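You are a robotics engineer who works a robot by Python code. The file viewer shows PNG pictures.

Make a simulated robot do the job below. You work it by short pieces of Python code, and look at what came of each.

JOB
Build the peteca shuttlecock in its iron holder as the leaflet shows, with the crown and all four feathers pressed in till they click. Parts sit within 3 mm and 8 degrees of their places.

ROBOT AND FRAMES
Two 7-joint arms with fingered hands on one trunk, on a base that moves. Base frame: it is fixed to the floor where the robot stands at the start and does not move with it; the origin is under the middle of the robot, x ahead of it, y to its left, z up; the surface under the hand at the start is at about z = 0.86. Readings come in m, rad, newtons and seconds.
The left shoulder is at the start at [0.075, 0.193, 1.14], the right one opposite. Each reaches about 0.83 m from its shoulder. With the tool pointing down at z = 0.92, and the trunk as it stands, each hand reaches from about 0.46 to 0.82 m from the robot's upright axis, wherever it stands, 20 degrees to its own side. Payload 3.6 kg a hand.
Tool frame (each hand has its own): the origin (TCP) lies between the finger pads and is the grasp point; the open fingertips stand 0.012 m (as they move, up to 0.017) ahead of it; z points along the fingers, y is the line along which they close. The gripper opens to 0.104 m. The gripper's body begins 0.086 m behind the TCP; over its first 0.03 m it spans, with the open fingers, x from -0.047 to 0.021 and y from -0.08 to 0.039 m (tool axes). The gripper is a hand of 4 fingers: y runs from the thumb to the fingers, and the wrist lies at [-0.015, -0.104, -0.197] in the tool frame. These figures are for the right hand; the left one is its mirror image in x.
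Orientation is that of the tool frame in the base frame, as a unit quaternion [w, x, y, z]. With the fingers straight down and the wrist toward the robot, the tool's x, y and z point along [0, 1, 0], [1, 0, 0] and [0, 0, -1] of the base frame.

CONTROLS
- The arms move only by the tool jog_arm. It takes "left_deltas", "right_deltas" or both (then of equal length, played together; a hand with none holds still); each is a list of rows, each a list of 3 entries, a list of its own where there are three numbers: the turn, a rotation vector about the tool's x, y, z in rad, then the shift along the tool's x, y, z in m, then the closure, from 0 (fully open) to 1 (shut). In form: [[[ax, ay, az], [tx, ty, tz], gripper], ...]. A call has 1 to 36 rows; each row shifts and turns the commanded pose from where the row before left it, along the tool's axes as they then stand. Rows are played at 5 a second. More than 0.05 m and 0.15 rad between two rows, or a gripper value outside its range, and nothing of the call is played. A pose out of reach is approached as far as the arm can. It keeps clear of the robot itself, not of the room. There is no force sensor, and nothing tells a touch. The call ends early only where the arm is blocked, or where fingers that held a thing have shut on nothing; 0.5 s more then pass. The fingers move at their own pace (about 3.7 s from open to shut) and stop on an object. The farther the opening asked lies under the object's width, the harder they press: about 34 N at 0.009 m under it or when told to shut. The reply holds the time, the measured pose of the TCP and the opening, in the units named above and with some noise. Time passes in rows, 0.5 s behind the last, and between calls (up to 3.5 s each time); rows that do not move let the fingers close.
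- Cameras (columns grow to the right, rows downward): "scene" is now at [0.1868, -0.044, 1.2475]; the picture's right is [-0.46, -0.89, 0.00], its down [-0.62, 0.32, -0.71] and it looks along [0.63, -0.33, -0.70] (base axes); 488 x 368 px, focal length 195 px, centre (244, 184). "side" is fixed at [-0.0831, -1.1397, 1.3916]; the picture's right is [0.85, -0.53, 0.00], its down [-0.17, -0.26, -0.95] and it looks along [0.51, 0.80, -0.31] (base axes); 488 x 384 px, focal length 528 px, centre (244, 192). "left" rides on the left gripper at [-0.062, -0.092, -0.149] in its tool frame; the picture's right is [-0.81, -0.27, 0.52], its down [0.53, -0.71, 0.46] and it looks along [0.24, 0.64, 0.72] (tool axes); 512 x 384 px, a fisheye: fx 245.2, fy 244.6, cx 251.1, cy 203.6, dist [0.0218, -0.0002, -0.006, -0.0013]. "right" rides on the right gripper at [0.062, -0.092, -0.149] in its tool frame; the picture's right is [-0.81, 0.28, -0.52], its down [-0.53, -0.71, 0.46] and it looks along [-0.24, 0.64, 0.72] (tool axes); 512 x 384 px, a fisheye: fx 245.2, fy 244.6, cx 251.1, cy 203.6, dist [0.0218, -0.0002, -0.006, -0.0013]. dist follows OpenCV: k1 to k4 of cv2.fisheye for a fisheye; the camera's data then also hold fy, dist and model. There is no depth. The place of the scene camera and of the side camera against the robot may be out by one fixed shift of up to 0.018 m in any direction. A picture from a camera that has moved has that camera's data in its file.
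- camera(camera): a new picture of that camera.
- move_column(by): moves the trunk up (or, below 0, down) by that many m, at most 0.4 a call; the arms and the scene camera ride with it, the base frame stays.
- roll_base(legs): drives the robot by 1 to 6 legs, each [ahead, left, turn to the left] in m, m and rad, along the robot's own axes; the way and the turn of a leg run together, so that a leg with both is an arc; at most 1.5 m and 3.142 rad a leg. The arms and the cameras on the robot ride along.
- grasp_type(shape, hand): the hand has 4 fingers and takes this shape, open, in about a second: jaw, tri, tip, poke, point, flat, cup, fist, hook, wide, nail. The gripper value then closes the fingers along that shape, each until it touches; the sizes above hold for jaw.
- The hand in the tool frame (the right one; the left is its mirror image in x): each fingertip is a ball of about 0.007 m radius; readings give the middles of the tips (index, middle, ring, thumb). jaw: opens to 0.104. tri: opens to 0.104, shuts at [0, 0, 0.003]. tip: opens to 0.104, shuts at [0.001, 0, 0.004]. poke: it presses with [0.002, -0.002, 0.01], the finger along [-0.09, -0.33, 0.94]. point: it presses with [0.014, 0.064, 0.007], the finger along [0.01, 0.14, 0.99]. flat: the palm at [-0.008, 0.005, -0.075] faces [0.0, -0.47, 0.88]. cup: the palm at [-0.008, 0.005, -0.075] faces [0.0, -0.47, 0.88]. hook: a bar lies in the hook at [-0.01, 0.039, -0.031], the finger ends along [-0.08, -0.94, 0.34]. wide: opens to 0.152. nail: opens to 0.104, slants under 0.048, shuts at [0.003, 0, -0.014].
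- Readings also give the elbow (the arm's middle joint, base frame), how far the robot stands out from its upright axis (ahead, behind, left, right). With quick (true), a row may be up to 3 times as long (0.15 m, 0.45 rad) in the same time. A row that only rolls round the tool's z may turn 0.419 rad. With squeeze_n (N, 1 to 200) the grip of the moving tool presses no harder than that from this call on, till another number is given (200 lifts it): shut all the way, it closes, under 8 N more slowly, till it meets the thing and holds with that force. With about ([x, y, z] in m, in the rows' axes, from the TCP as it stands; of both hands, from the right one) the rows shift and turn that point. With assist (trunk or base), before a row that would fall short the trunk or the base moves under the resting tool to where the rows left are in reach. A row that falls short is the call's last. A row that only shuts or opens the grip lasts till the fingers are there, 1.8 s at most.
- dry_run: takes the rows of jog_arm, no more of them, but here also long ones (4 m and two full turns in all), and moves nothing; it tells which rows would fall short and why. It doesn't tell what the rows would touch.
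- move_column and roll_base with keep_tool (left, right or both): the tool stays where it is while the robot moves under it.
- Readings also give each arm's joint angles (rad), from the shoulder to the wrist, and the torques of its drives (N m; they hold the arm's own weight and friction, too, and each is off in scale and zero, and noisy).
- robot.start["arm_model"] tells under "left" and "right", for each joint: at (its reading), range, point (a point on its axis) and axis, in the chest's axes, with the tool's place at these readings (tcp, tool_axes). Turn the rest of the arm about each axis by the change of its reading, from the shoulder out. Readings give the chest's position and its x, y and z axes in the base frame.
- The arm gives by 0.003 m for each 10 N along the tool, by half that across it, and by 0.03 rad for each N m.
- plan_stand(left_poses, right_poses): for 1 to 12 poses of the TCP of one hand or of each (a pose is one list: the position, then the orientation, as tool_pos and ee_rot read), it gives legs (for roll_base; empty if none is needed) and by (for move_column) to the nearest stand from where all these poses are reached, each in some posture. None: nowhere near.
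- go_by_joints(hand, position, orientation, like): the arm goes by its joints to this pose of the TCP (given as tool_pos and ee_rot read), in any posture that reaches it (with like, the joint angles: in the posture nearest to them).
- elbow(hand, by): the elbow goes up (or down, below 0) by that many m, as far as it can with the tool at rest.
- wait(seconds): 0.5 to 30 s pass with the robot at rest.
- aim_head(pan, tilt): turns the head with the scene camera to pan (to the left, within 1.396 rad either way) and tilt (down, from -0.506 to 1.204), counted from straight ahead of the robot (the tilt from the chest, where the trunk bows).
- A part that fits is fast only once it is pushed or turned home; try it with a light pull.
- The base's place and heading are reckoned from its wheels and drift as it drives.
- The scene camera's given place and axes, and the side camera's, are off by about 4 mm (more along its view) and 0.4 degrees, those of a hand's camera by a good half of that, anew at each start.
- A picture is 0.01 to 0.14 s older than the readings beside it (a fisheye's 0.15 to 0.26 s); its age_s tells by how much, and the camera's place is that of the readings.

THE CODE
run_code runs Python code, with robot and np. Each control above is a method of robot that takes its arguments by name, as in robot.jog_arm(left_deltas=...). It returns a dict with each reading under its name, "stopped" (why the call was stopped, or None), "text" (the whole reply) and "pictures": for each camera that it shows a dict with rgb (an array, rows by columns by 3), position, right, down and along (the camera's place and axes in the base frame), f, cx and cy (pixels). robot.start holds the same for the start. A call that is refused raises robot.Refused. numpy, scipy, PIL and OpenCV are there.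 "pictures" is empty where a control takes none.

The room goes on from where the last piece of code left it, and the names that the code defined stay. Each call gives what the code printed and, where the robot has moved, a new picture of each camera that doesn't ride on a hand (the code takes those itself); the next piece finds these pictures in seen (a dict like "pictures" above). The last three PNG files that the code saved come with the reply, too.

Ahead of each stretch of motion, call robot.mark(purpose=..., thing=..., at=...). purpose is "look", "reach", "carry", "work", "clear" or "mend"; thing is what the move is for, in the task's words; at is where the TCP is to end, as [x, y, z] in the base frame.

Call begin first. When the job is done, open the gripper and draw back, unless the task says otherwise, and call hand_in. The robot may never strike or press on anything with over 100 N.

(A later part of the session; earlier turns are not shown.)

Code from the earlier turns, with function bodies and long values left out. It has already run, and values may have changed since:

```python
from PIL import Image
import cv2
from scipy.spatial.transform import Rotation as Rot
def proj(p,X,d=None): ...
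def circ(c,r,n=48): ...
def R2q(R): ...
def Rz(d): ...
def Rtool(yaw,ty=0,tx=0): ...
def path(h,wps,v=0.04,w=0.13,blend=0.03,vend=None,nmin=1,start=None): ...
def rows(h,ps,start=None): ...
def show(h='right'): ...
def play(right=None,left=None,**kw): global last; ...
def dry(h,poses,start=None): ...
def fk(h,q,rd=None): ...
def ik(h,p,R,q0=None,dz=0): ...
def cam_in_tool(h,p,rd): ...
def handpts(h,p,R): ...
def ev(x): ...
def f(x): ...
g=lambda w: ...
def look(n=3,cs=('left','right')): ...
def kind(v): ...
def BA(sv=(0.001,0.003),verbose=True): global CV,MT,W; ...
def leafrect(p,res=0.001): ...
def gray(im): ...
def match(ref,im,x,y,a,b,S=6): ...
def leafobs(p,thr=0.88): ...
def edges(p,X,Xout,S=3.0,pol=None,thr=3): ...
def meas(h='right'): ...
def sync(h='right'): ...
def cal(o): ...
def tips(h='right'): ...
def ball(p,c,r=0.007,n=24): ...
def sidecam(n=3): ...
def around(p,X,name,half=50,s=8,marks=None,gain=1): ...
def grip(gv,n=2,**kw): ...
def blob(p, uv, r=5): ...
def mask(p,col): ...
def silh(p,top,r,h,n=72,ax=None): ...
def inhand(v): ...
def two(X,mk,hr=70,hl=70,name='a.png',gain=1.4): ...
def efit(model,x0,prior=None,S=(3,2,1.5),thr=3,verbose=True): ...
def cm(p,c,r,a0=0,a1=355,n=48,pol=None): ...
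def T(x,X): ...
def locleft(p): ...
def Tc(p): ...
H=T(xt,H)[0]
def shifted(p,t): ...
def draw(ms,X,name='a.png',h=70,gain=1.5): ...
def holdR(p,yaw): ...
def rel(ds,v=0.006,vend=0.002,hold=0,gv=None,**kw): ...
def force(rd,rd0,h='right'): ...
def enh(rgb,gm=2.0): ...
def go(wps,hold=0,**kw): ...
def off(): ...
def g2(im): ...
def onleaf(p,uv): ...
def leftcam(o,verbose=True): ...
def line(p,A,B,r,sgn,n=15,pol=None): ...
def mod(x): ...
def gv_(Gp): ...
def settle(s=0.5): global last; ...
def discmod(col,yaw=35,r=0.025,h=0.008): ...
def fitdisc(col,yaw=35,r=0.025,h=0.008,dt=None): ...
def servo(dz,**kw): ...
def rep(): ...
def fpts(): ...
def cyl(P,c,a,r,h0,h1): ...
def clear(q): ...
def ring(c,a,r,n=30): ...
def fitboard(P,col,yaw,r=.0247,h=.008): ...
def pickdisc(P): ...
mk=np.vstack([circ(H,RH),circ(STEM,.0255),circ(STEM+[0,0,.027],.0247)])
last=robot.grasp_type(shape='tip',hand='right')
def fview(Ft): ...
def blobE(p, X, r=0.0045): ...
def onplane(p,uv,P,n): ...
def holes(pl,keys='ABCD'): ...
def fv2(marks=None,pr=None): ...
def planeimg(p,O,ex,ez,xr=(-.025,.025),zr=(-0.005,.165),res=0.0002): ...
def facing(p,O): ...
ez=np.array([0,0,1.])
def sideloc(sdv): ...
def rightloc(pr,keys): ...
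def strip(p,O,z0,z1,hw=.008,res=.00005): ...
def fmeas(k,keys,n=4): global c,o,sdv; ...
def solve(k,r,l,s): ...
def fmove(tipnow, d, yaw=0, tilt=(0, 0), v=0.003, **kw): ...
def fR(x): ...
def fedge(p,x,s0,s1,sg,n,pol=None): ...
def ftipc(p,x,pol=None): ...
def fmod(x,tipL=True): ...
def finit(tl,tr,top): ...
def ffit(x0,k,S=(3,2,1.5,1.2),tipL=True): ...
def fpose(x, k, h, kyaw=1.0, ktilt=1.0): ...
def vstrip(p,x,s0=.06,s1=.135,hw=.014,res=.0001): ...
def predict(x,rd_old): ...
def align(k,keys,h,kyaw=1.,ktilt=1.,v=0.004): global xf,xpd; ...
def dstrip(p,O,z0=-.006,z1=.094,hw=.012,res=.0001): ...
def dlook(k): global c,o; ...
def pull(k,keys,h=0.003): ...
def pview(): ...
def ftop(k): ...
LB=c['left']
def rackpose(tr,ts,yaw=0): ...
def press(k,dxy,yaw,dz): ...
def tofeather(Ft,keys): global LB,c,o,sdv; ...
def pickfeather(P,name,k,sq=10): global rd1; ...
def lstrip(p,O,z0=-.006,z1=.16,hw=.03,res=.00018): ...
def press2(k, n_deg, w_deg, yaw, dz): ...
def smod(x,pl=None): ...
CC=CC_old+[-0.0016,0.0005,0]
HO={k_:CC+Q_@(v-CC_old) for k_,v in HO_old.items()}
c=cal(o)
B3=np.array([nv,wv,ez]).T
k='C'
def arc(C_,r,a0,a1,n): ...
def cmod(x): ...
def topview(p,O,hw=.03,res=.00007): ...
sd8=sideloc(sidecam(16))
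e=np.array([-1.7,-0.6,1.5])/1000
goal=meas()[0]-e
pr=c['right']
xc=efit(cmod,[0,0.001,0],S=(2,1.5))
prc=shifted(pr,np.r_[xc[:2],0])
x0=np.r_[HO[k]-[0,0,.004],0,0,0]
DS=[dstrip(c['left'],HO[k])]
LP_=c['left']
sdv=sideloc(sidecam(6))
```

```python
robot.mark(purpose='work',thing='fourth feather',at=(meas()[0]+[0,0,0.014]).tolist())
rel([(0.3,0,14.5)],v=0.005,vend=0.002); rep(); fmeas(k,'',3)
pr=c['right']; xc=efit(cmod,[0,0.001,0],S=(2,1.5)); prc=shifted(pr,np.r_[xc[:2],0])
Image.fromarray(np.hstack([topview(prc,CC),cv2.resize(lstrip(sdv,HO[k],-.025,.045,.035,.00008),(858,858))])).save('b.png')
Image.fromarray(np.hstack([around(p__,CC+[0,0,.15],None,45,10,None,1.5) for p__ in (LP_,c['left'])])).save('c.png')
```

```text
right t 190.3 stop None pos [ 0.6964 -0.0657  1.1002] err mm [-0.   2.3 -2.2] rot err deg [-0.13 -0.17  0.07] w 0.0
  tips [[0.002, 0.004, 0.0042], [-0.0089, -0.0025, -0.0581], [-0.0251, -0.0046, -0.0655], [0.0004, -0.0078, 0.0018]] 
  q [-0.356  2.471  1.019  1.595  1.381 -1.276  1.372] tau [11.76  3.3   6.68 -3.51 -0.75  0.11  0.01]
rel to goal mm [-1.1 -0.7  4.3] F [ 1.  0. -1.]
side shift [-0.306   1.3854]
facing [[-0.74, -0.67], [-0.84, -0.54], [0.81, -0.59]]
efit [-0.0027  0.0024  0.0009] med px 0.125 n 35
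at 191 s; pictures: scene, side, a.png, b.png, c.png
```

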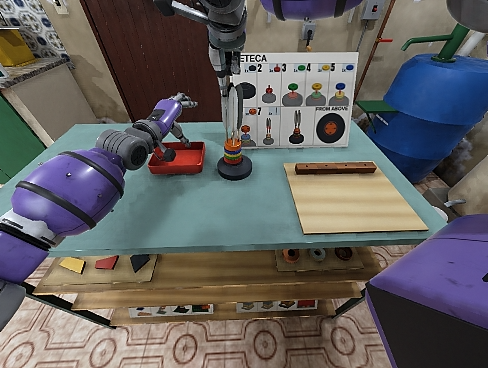

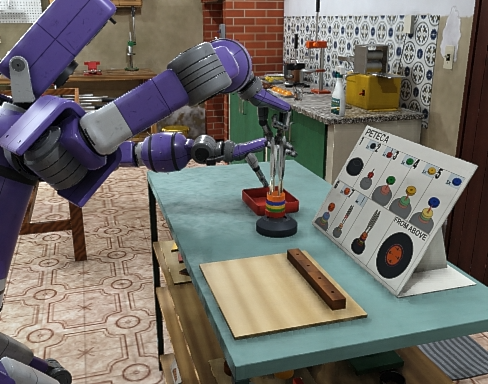

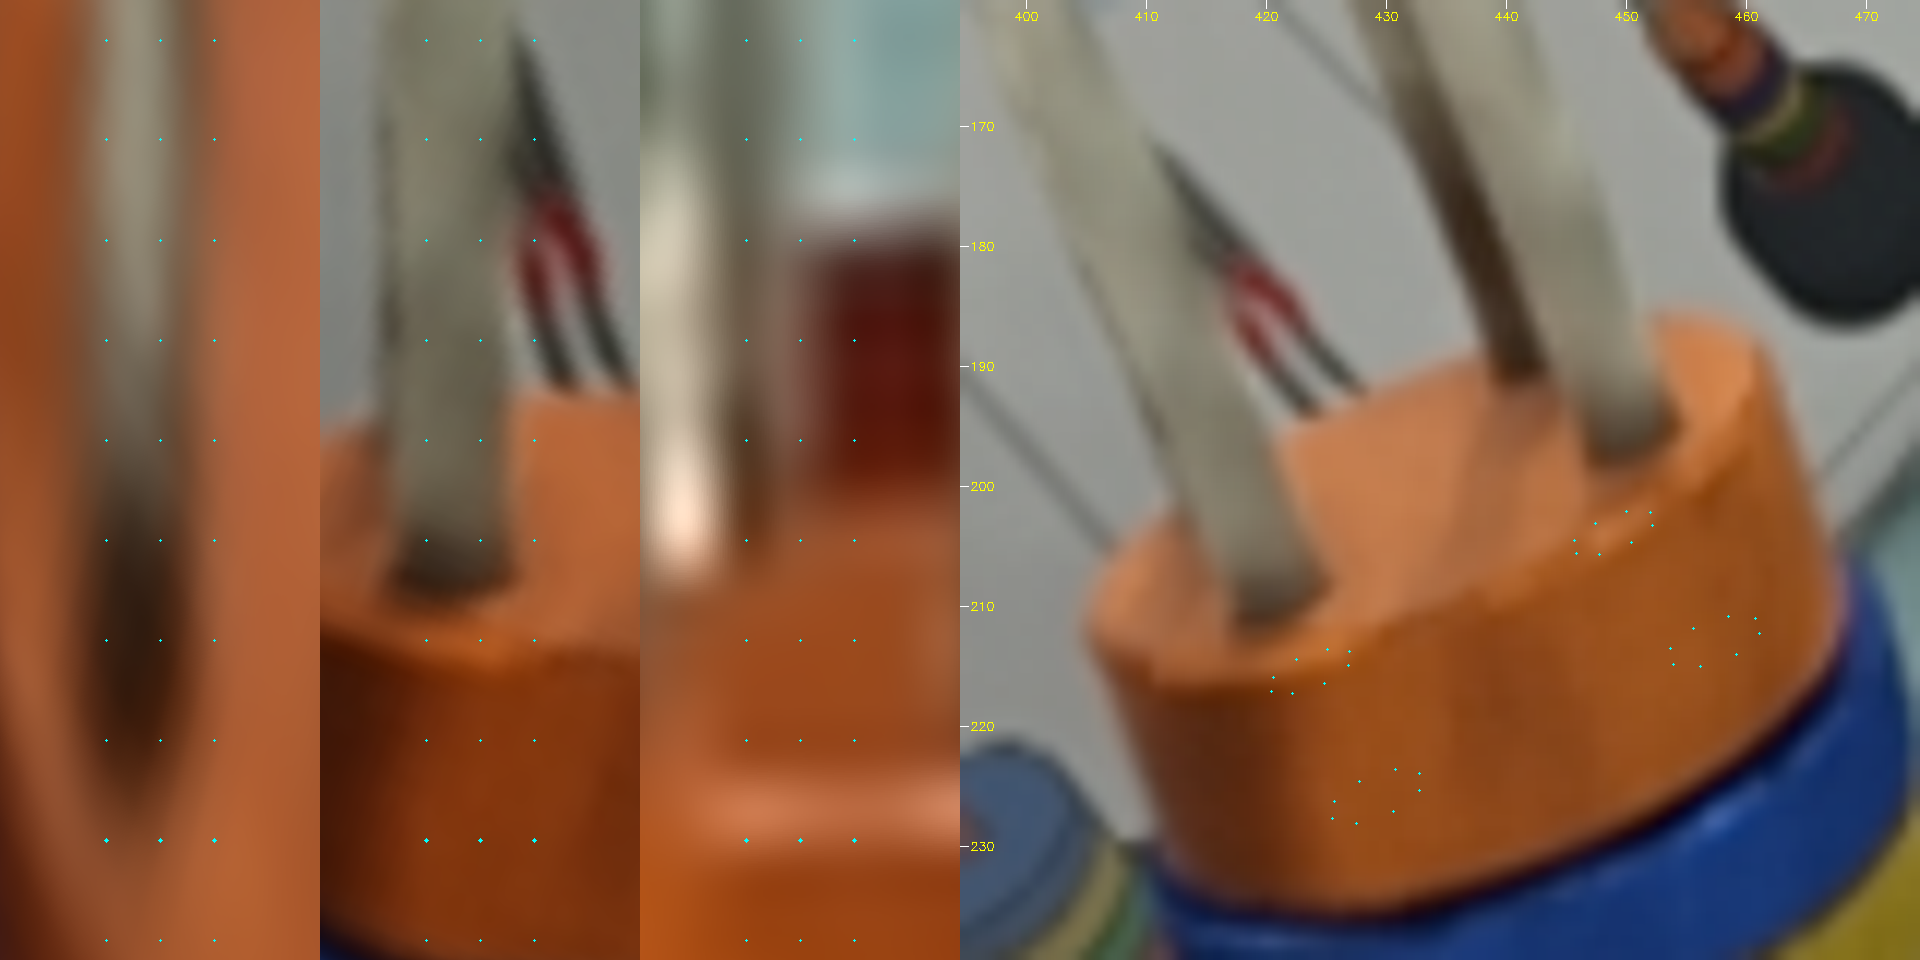

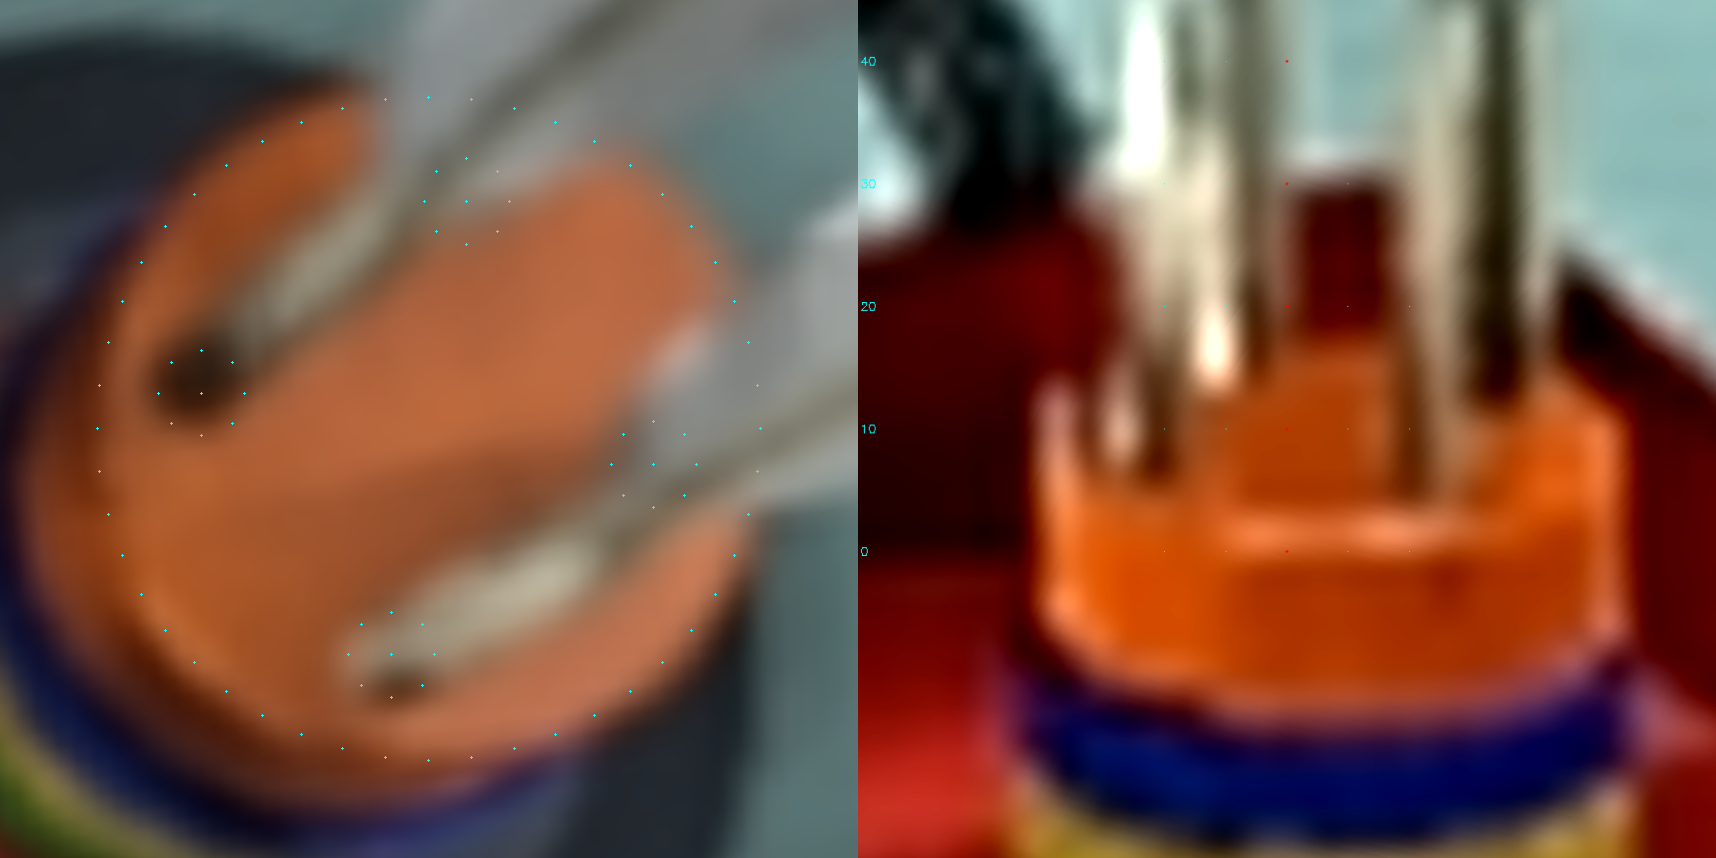

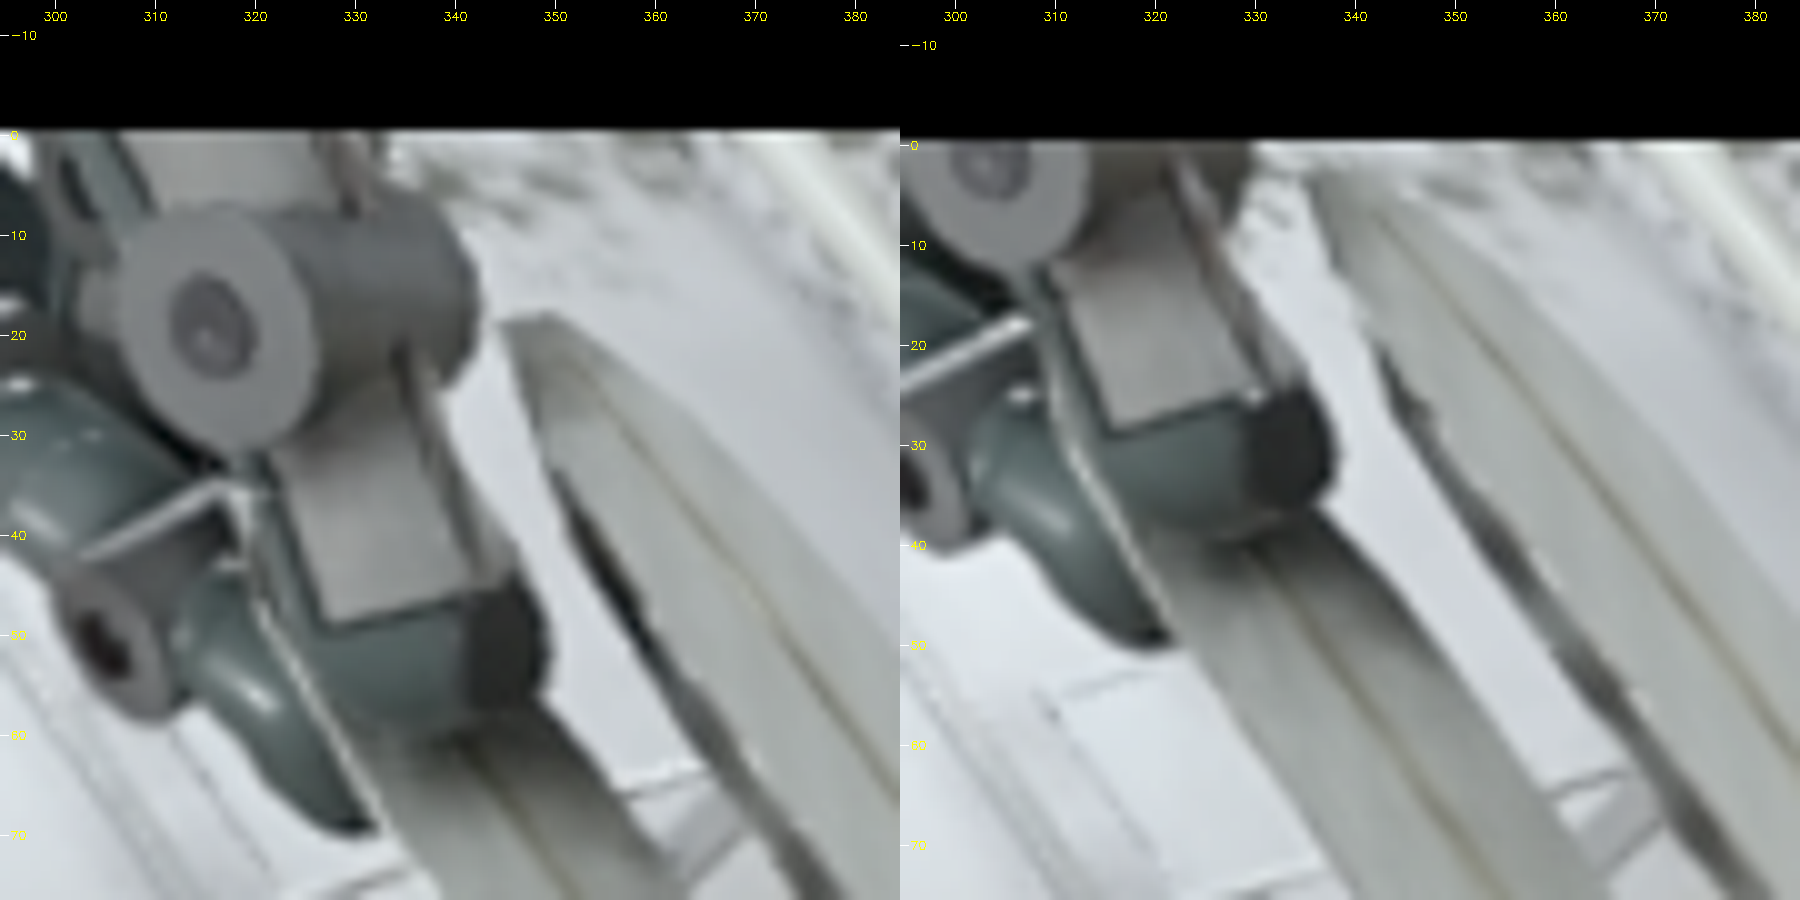

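```python
o=look(8); c=cal(o); c['left']=leftcam(o); LH=c['left']; sdh=sidecam(10)
DS.append(dstrip(LH,HO[k]+[0,0,0.0])); Image.fromarray(np.hstack(DS)).save('a.png')
Image.fromarray(np.hstack([around(p__,H+[0,0,.035],None,70,6,np.vstack([mk]+[circ(v,.003,8) for v in HO.values()]),1.5) for p__ in(LP_,LH)])).save('b.png')
Image.fromarray(np.hstack([lstrip(p__,CC,-.07,.18,.045,.00025) for p__ in (LB,LP_,LH,sdh)])).save('c.png')
```

```text
left cam 12 [ 0.51  0.52 -0.2   0.05  1.02 -1.27] med 0.0432
at 191 s; pictures: a.png, b.png, c.png
```

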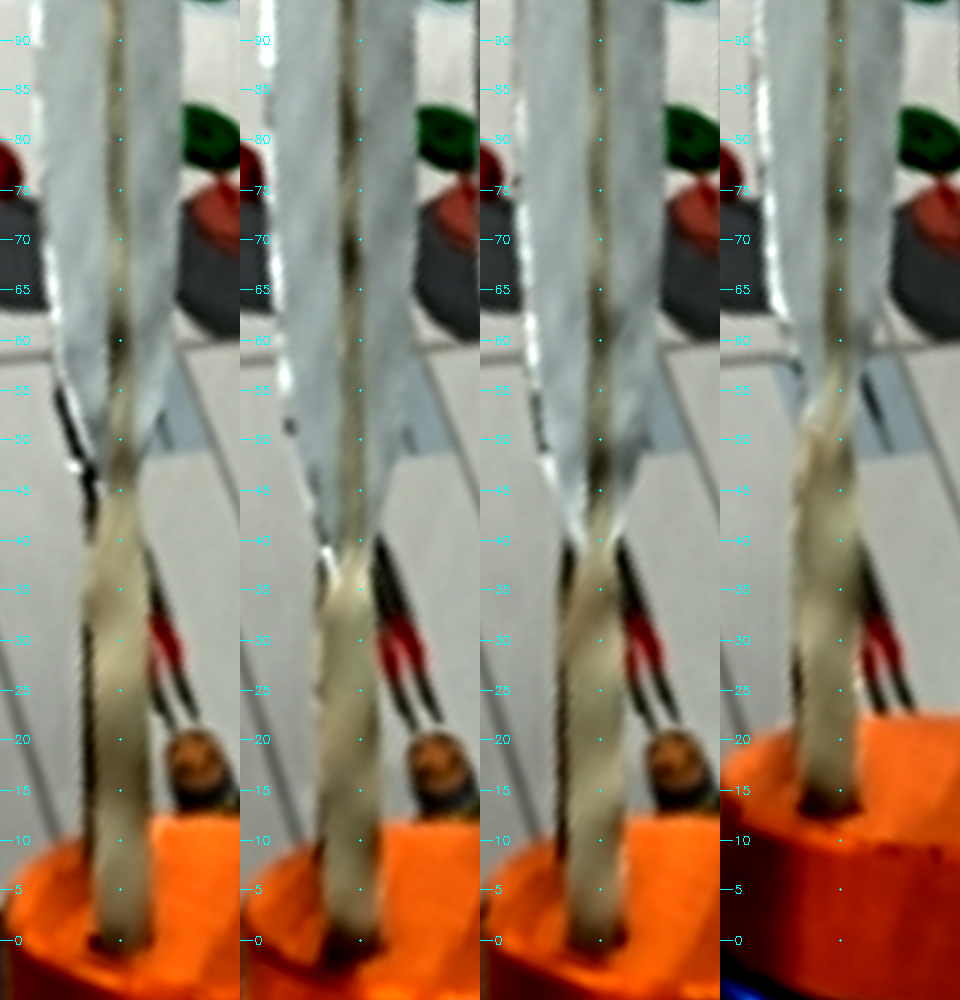

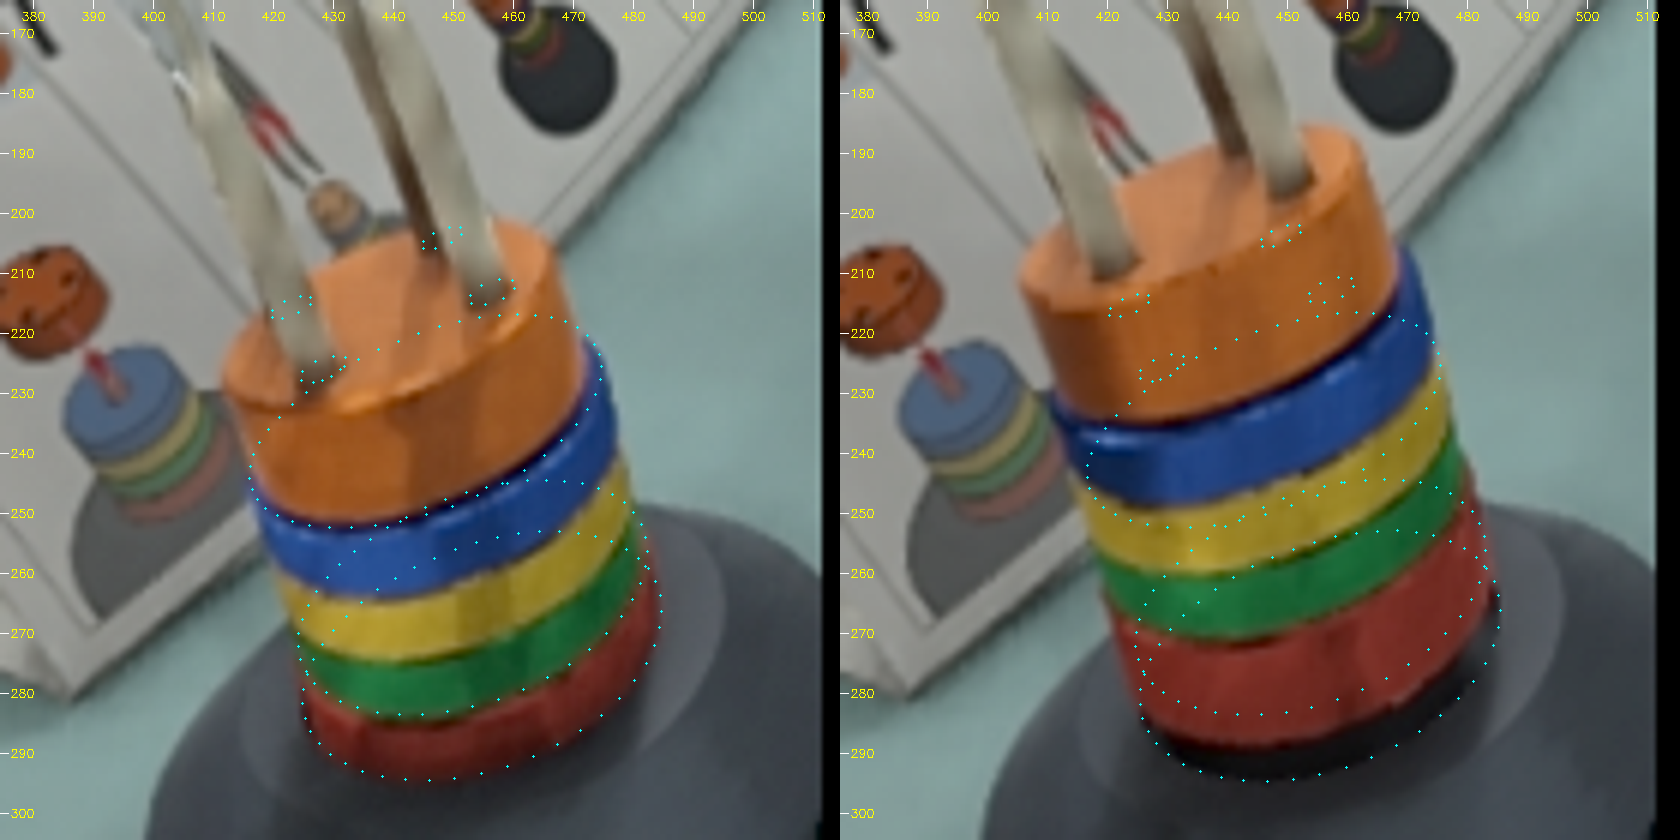

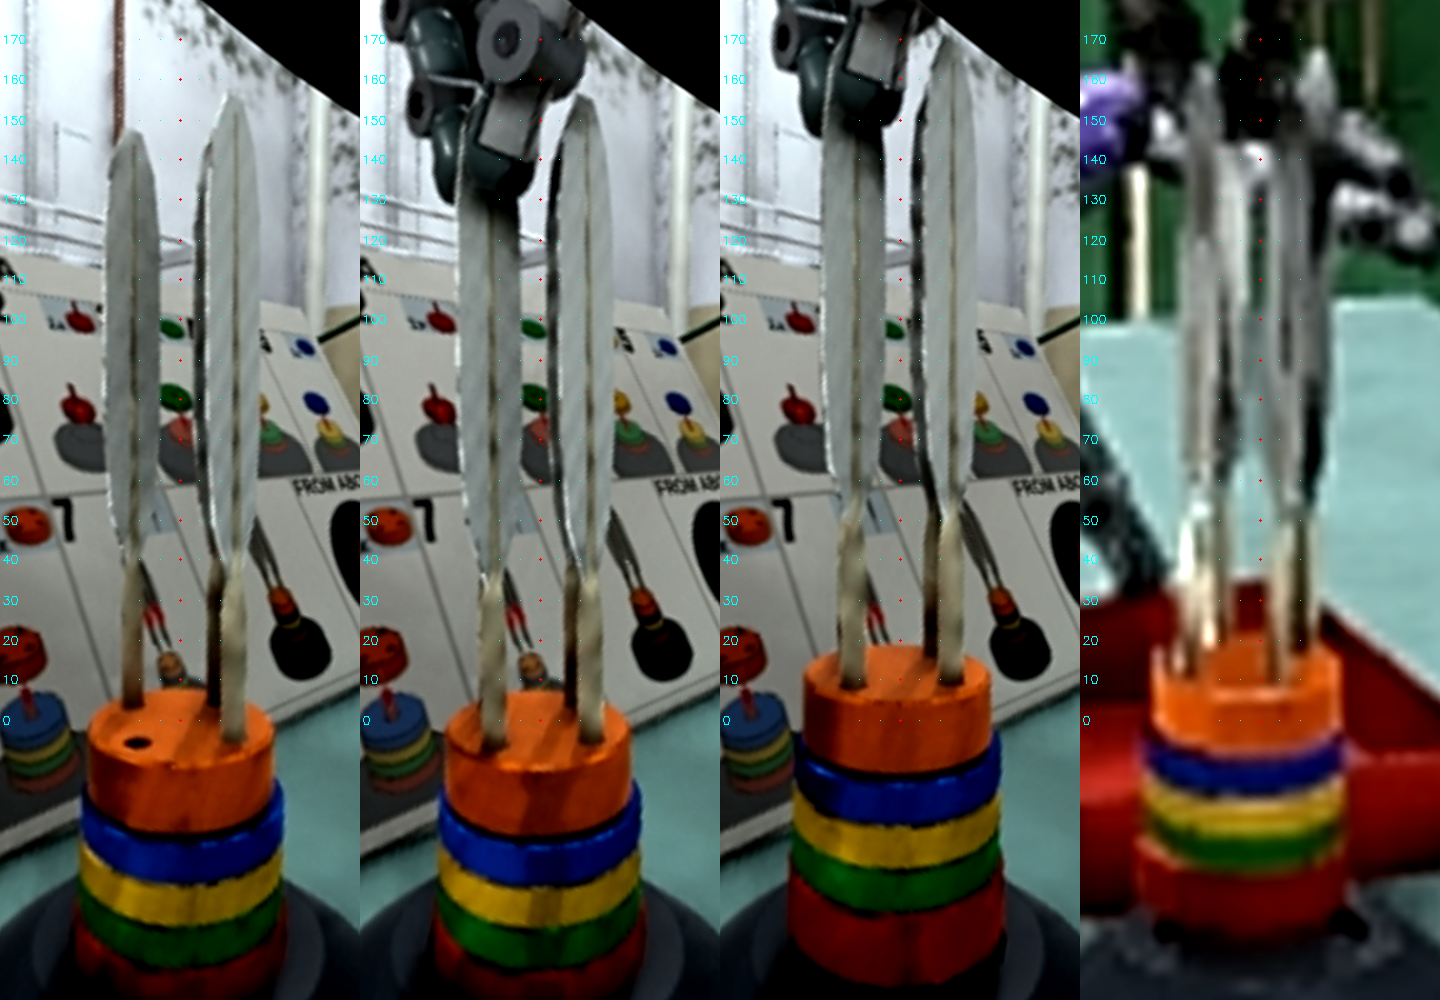

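```python
def gstrip(p,O,z0,z1,hw,res):
    ex=facing(p,O); a,b=np.meshgrid(np.arange(-hw,hw,res),np.arange(z1,z0,-res)); X=O+a[...,None]*ex+b[...,None]*ez
    uv=proj(p,X.reshape(-1,3)).reshape(*a.shape,2).astype(np.float32); im=cv2.remap(p['rgb'],uv[...,0],uv[...,1],cv2.INTER_CUBIC)
    im=(255*(im/255.)**0.65).astype(np.uint8)
    for z in np.arange(np.ceil(z0*100)/100,z1,.01):
        y=int((z1-z)/res); cv2.putText(im,str(int(round(z*1000))),(2,y+4),0,.4,(0,255,255),1)
        for dx in np.arange(-.03,.031,.005): cv2.circle(im,(int((hw+dx)/res),y),1,(0,255,255) if abs(dx)>1e-5 else (255,255,255),-1)
    return im
sdh_=shifted(sdh,facing(sdh,CC)*0.00045)
Image.fromarray(np.vstack([np.hstack([gstrip(p__,H,-.03,.07,.045,.00018) for p__ in r_]) for r_ in ((LB,sd8),(LH,sdh_))])).save('a.png')
Image.fromarray(around(c['right'],CC+[0,0,.04],None,60,8,mk,1.4)).save('b.png')
def stack_fit(pl,ps_,x0):
    def mod(x):
        R=Rot.from_rotvec([x[3],x[4],0]).as_matrix(); T=lambda v:CC+x[:3]+(np.atleast_2d(v)@R.T)
        ms=[]
        for p__ in (pl,ps_):
            for s in(1,-1):
                ms+=[line(p__,T([0,0,-.013])[0],T([0,0,-.003])[0],.0235,s,8,[-.5,-1,0]),line(p__,T([0,0,-.042])[0],T([0,0,-.019])[0],.0255+x[5],s,14,None)]
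        d=pl['position']-CC; az_=np.degrees(np.arctan2(d[1],d[0]))
        for z in(-.0262,-.0355,-.0448):
            ms.append((pl,T(arc(np.array([0,0,z]),.0255+x[5],az_-70,az_+70,15)),T(arc(np.array([0,0,z-.001]),.0255+x[5],az_-70,az_+70,15)),None))
        ms.append((pl,T(arc(np.array([0,0,-.0003]),.023,az_+160,az_+195,6)),T(arc(np.array([0,0,.0007]),.023,az_+160,az_+195,6)),None))
        return ms
    x=efit(mod,x0,S=(2.5,2,1.5)); print((x[:3]*1000).round(1),np.degrees(x[3:5]).round(2),x[5]*1000); return x,mod
xa,ma=stack_fit(LB,sd8,np.zeros(6)); xb,mb=stack_fit(LH,sdh_,np.r_[-.0006,.003,.0125,.03,.01,0])
Image.fromarray(np.hstack([around(p__,H+[0,0,.035],None,60,7,np.vstack([m[1] for m in m_(x_) if m[0] is p__]),1.5) for p__,m_,x_ in((LB,ma,xa),(LH,mb,xb))])).save('c.png')
```

```text
efit [-0.0003 -0.0006  0.0011  0.0235  0.0066 -0.0004] med px 0.275 n 134
[-0.3 -0.6  1.1] [1.35 0.38] -0.40849935116157315
efit [-0.0013  0.002   0.0146  0.0707  0.0103 -0.0007] med px 0.305 n 120
[-1.3  2.  14.6] [4.05 0.59] -0.6992905681291025
at 191 s; pictures: a.png, b.png, c.png
```

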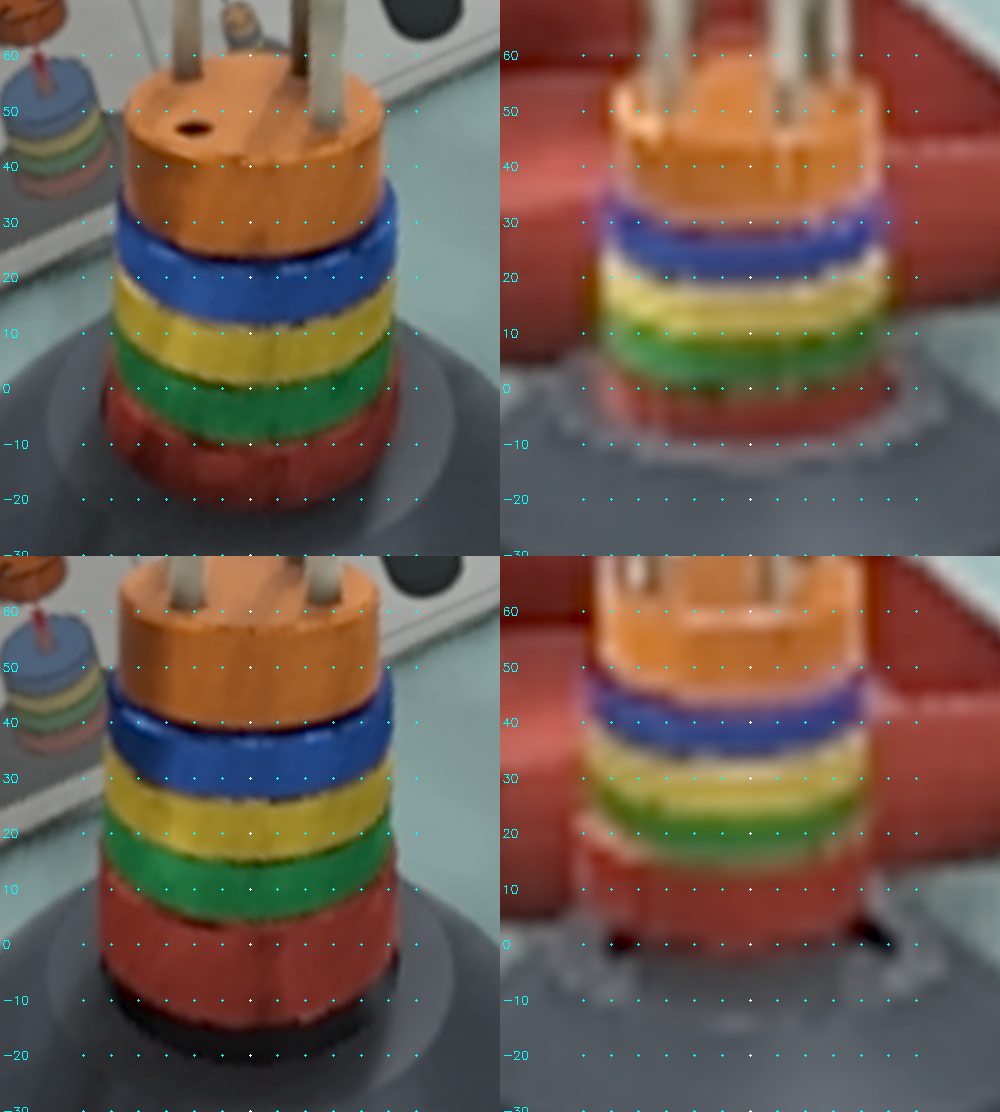

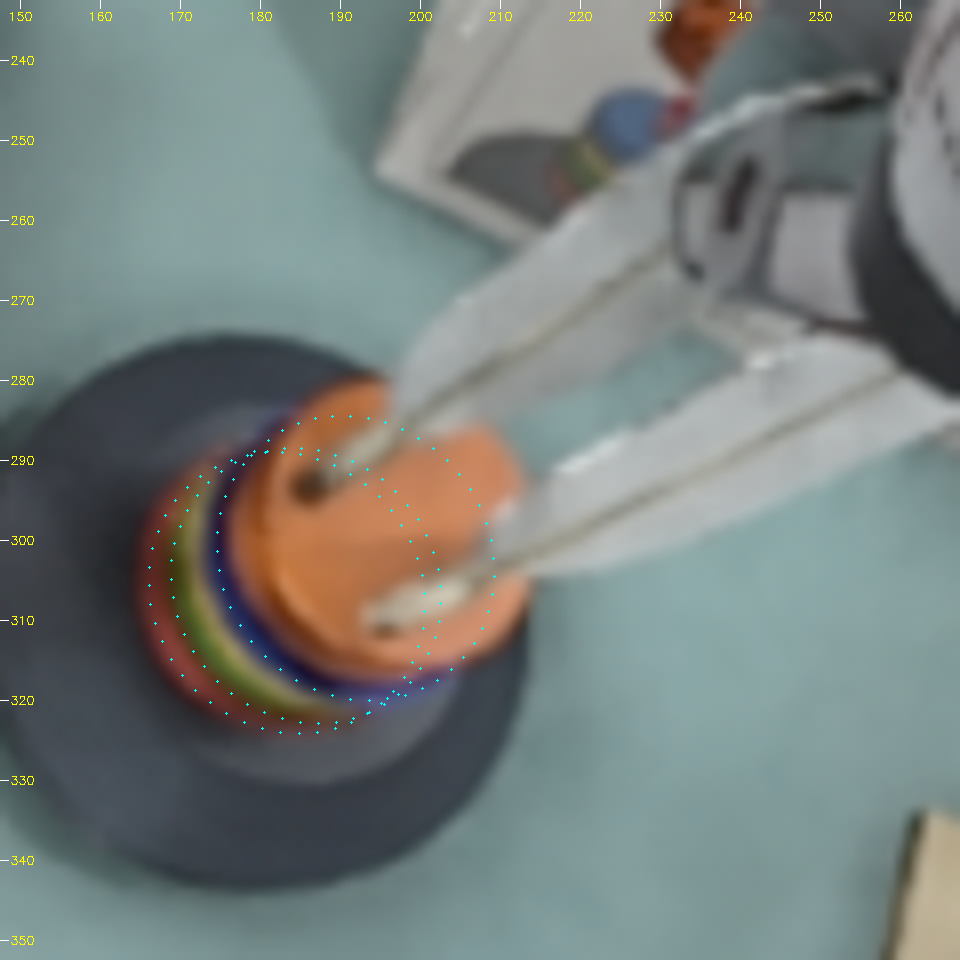

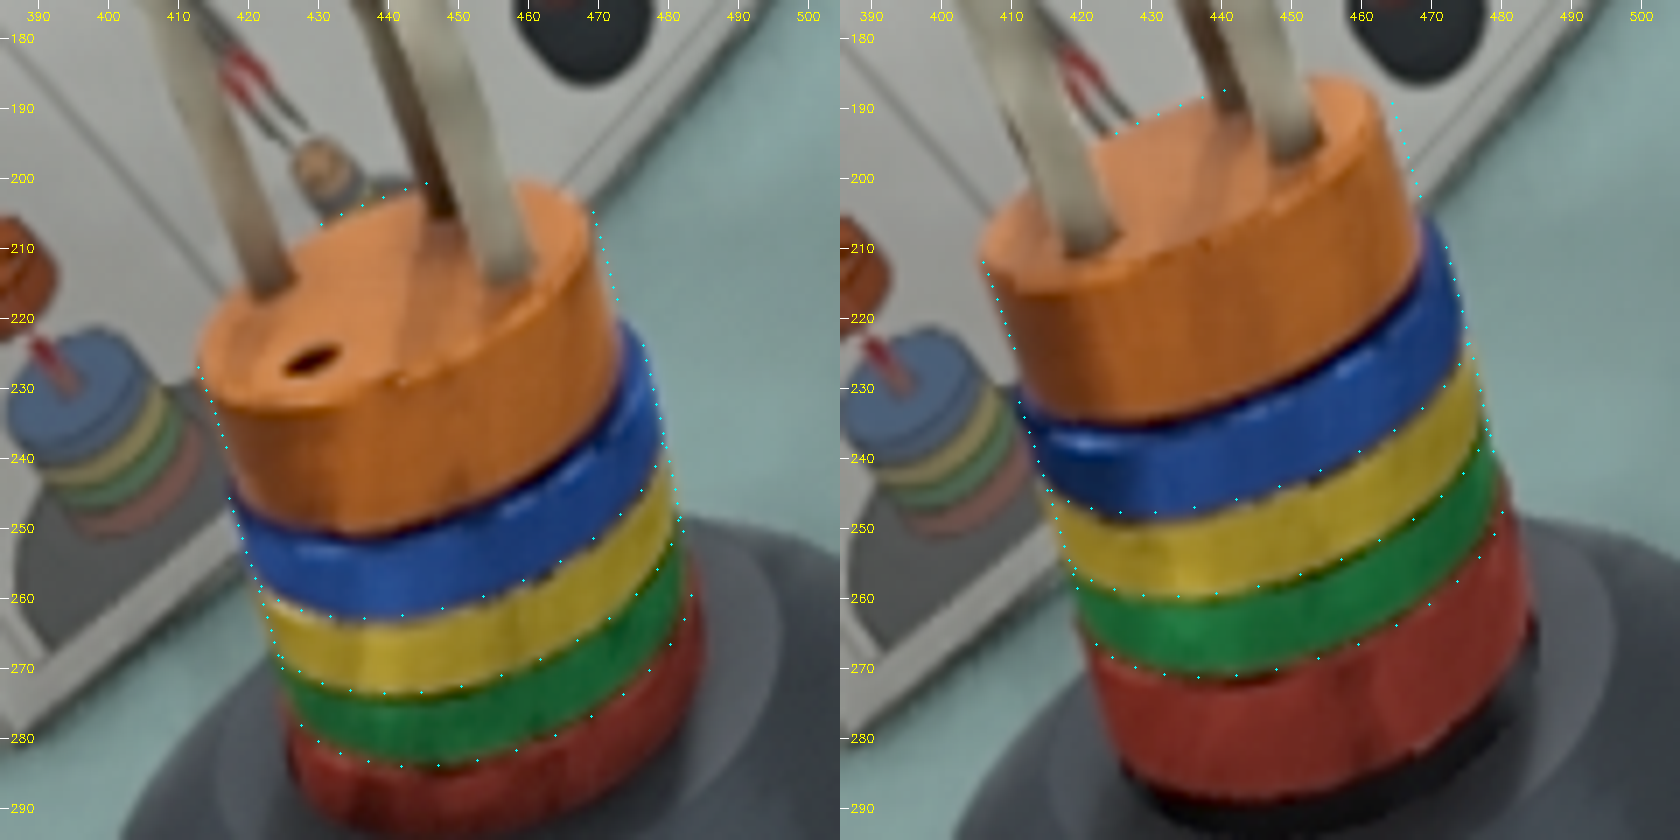

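```python
robot.mark(purpose='mend',thing='shuttlecock back into the holder',at=(goal-[0,0,0.012]).tolist())
rel([(1.3,-4.8,-1.5),(0.2,-0.4,-4.5)],v=0.002,vend=0.0015); rep()
o=look(5); c=cal(o); c['left']=leftcam(o); L2=c['left']; sd2=shifted(sidecam(8),facing(sdh,CC)*0.00045)
xb2,mb2=stack_fit(L2,sd2,np.r_[0,-.002,.009,.06,.01,0]); print('rel',((xb2-xa)[:3]*1000).round(1),np.degrees((xb2-xa)[3:5]))
Image.fromarray(np.vstack([np.hstack([gstrip(p__,H,-.03,.07,.045,.00018) for p__ in r_]) for r_ in ((LB,sd8),(L2,sd2))])).save('a.png')
```

```text
right t 192.2 stop None pos [ 0.6975 -0.0721  1.0945] err mm [-0.4  1.1 -1.9] rot err deg [ 0.1  -0.3   0.13] w 0.0
  tips [[0.002, 0.004, 0.0042], [-0.0089, -0.0025, -0.0581], [-0.0251, -0.0046, -0.0655], [0.0004, -0.0078, 0.0018]] 
  q [-0.361  2.461  1.011  1.6    1.372 -1.264  1.374] tau [11.38  2.82  6.55 -3.13 -0.9   0.2   0.09]
rel to goal mm [ 0.  -7.1 -1.4] F [-0.3  0.1 -0.3]
left cam 12 [ 0.42  0.4  -0.31 -0.14  1.15 -1.11] med 0.031200000000000002
efit [ 0.0003 -0.0029  0.0095  0.0697  0.0017 -0.0004] med px 0.35 n 130
[ 0.3 -2.9  9.5] [3.99 0.1 ] -0.4349427719712399
rel [ 0.7 -2.3  8.4] [ 2.6474 -0.2811]
at 192 s; pictures: scene, side, a.png
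```

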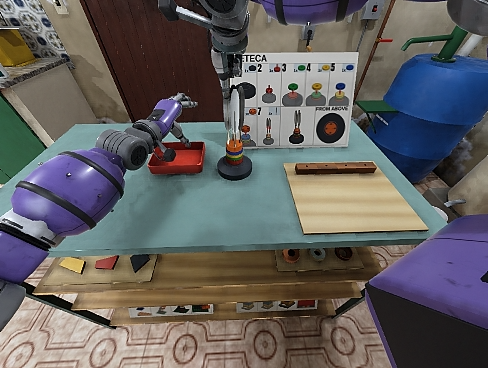

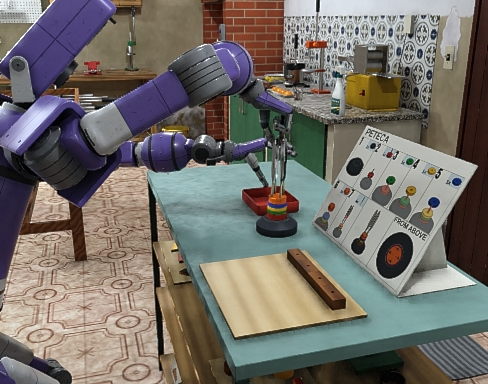

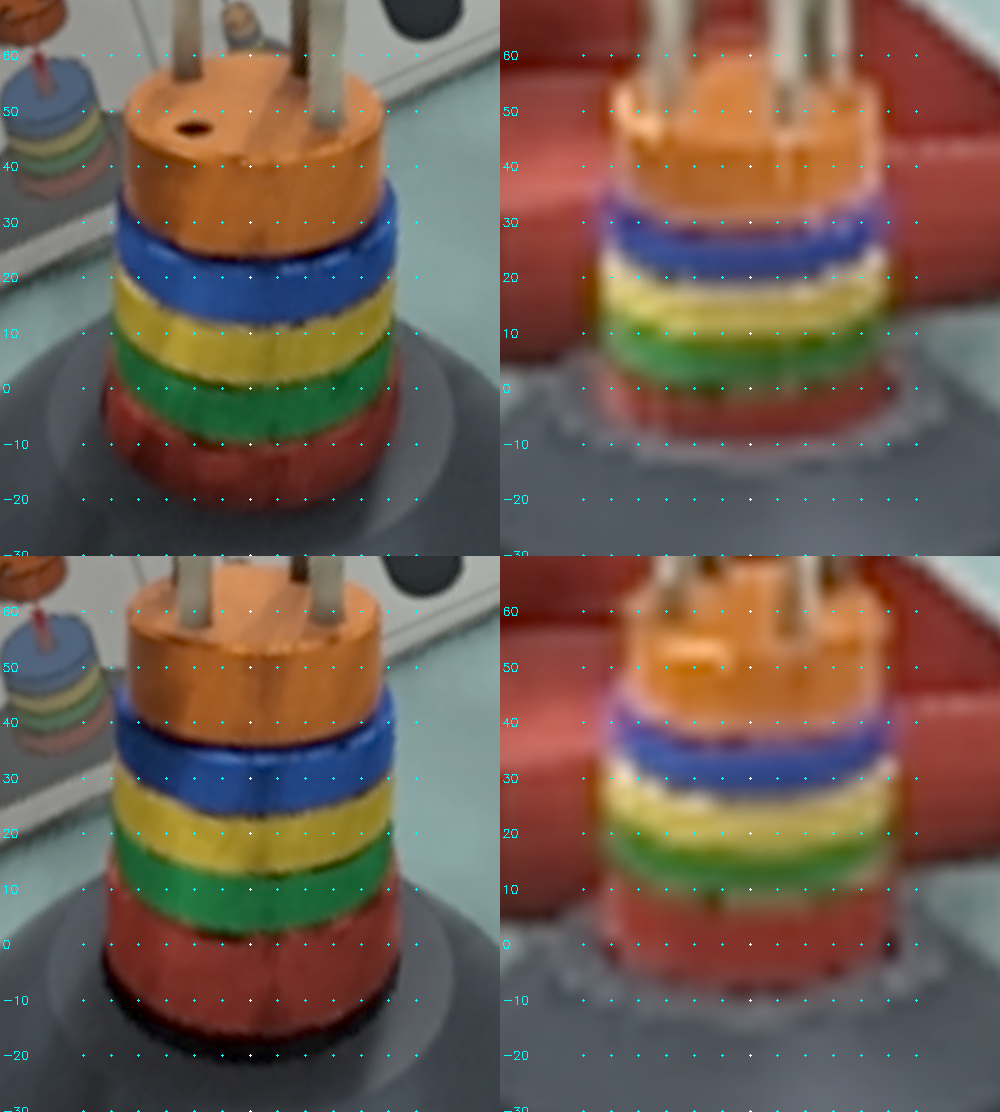

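```python
rel([(0,0,-4.5),(-0.5,4.3,-5.5)],v=0.002,vend=0.0015); rep()
o=look(5); c=cal(o); c['left']=leftcam(o); L3=c['left']; sd3=shifted(sidecam(8),facing(sdh,CC)*0.00045)
xb3,mb3=stack_fit(L3,sd3,xa); print('rel',((xb3-xa)[:3]*1000).round(1),np.degrees((xb3-xa)[3:5]))
Image.fromarray(np.vstack([np.hstack([gstrip(p__,H,-.03,.07,.045,.00018) for p__ in r_]) for r_ in ((LB,sd8),(L3,sd3))])).save('b.png')
DS.append(dstrip(L3,HO[k])); Image.fromarray(np.hstack(DS)).save('a.png')
Image.fromarray(np.hstack([lstrip(p__,CC,-.01,.17,.035,.0002) for p__ in (LB,LP_,L3,sd3)])).save('c.png')
```

```text
right t 194.0 stop None pos [ 0.6981 -0.0665  1.0853] err mm [ 0.7  2.4 -1.1] rot err deg [-0.06 -0.27  0.13] w 0.0
  tips [[0.002, 0.004, 0.0042], [-0.0089, -0.0025, -0.0581], [-0.0251, -0.0046, -0.0655], [0.0005, -0.0069, 0.002]] 
  q [-0.389  2.463  1.026  1.609  1.346 -1.265  1.395] tau [10.25  3.25  5.75 -3.01 -0.48  0.   -0.02]
rel to goal mm [  0.6  -1.5 -10.6] F [0.9 0.1 1.7]
left cam 12 [ 0.26  0.12 -0.57 -0.38  1.08 -1.  ] med 0.045599999999999995
efit [ 0.0004  0.0013  0.0025 -0.0244 -0.0131 -0.0003] med px 0.23 n 127
[0.4 1.3 2.5] [-1.4  -0.75] -0.29226640023324757
rel [0.7 2.  1.4] [-2.7456 -1.1293]
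at 194 s; pictures: scene, side, b.png, a.png, c.png
```

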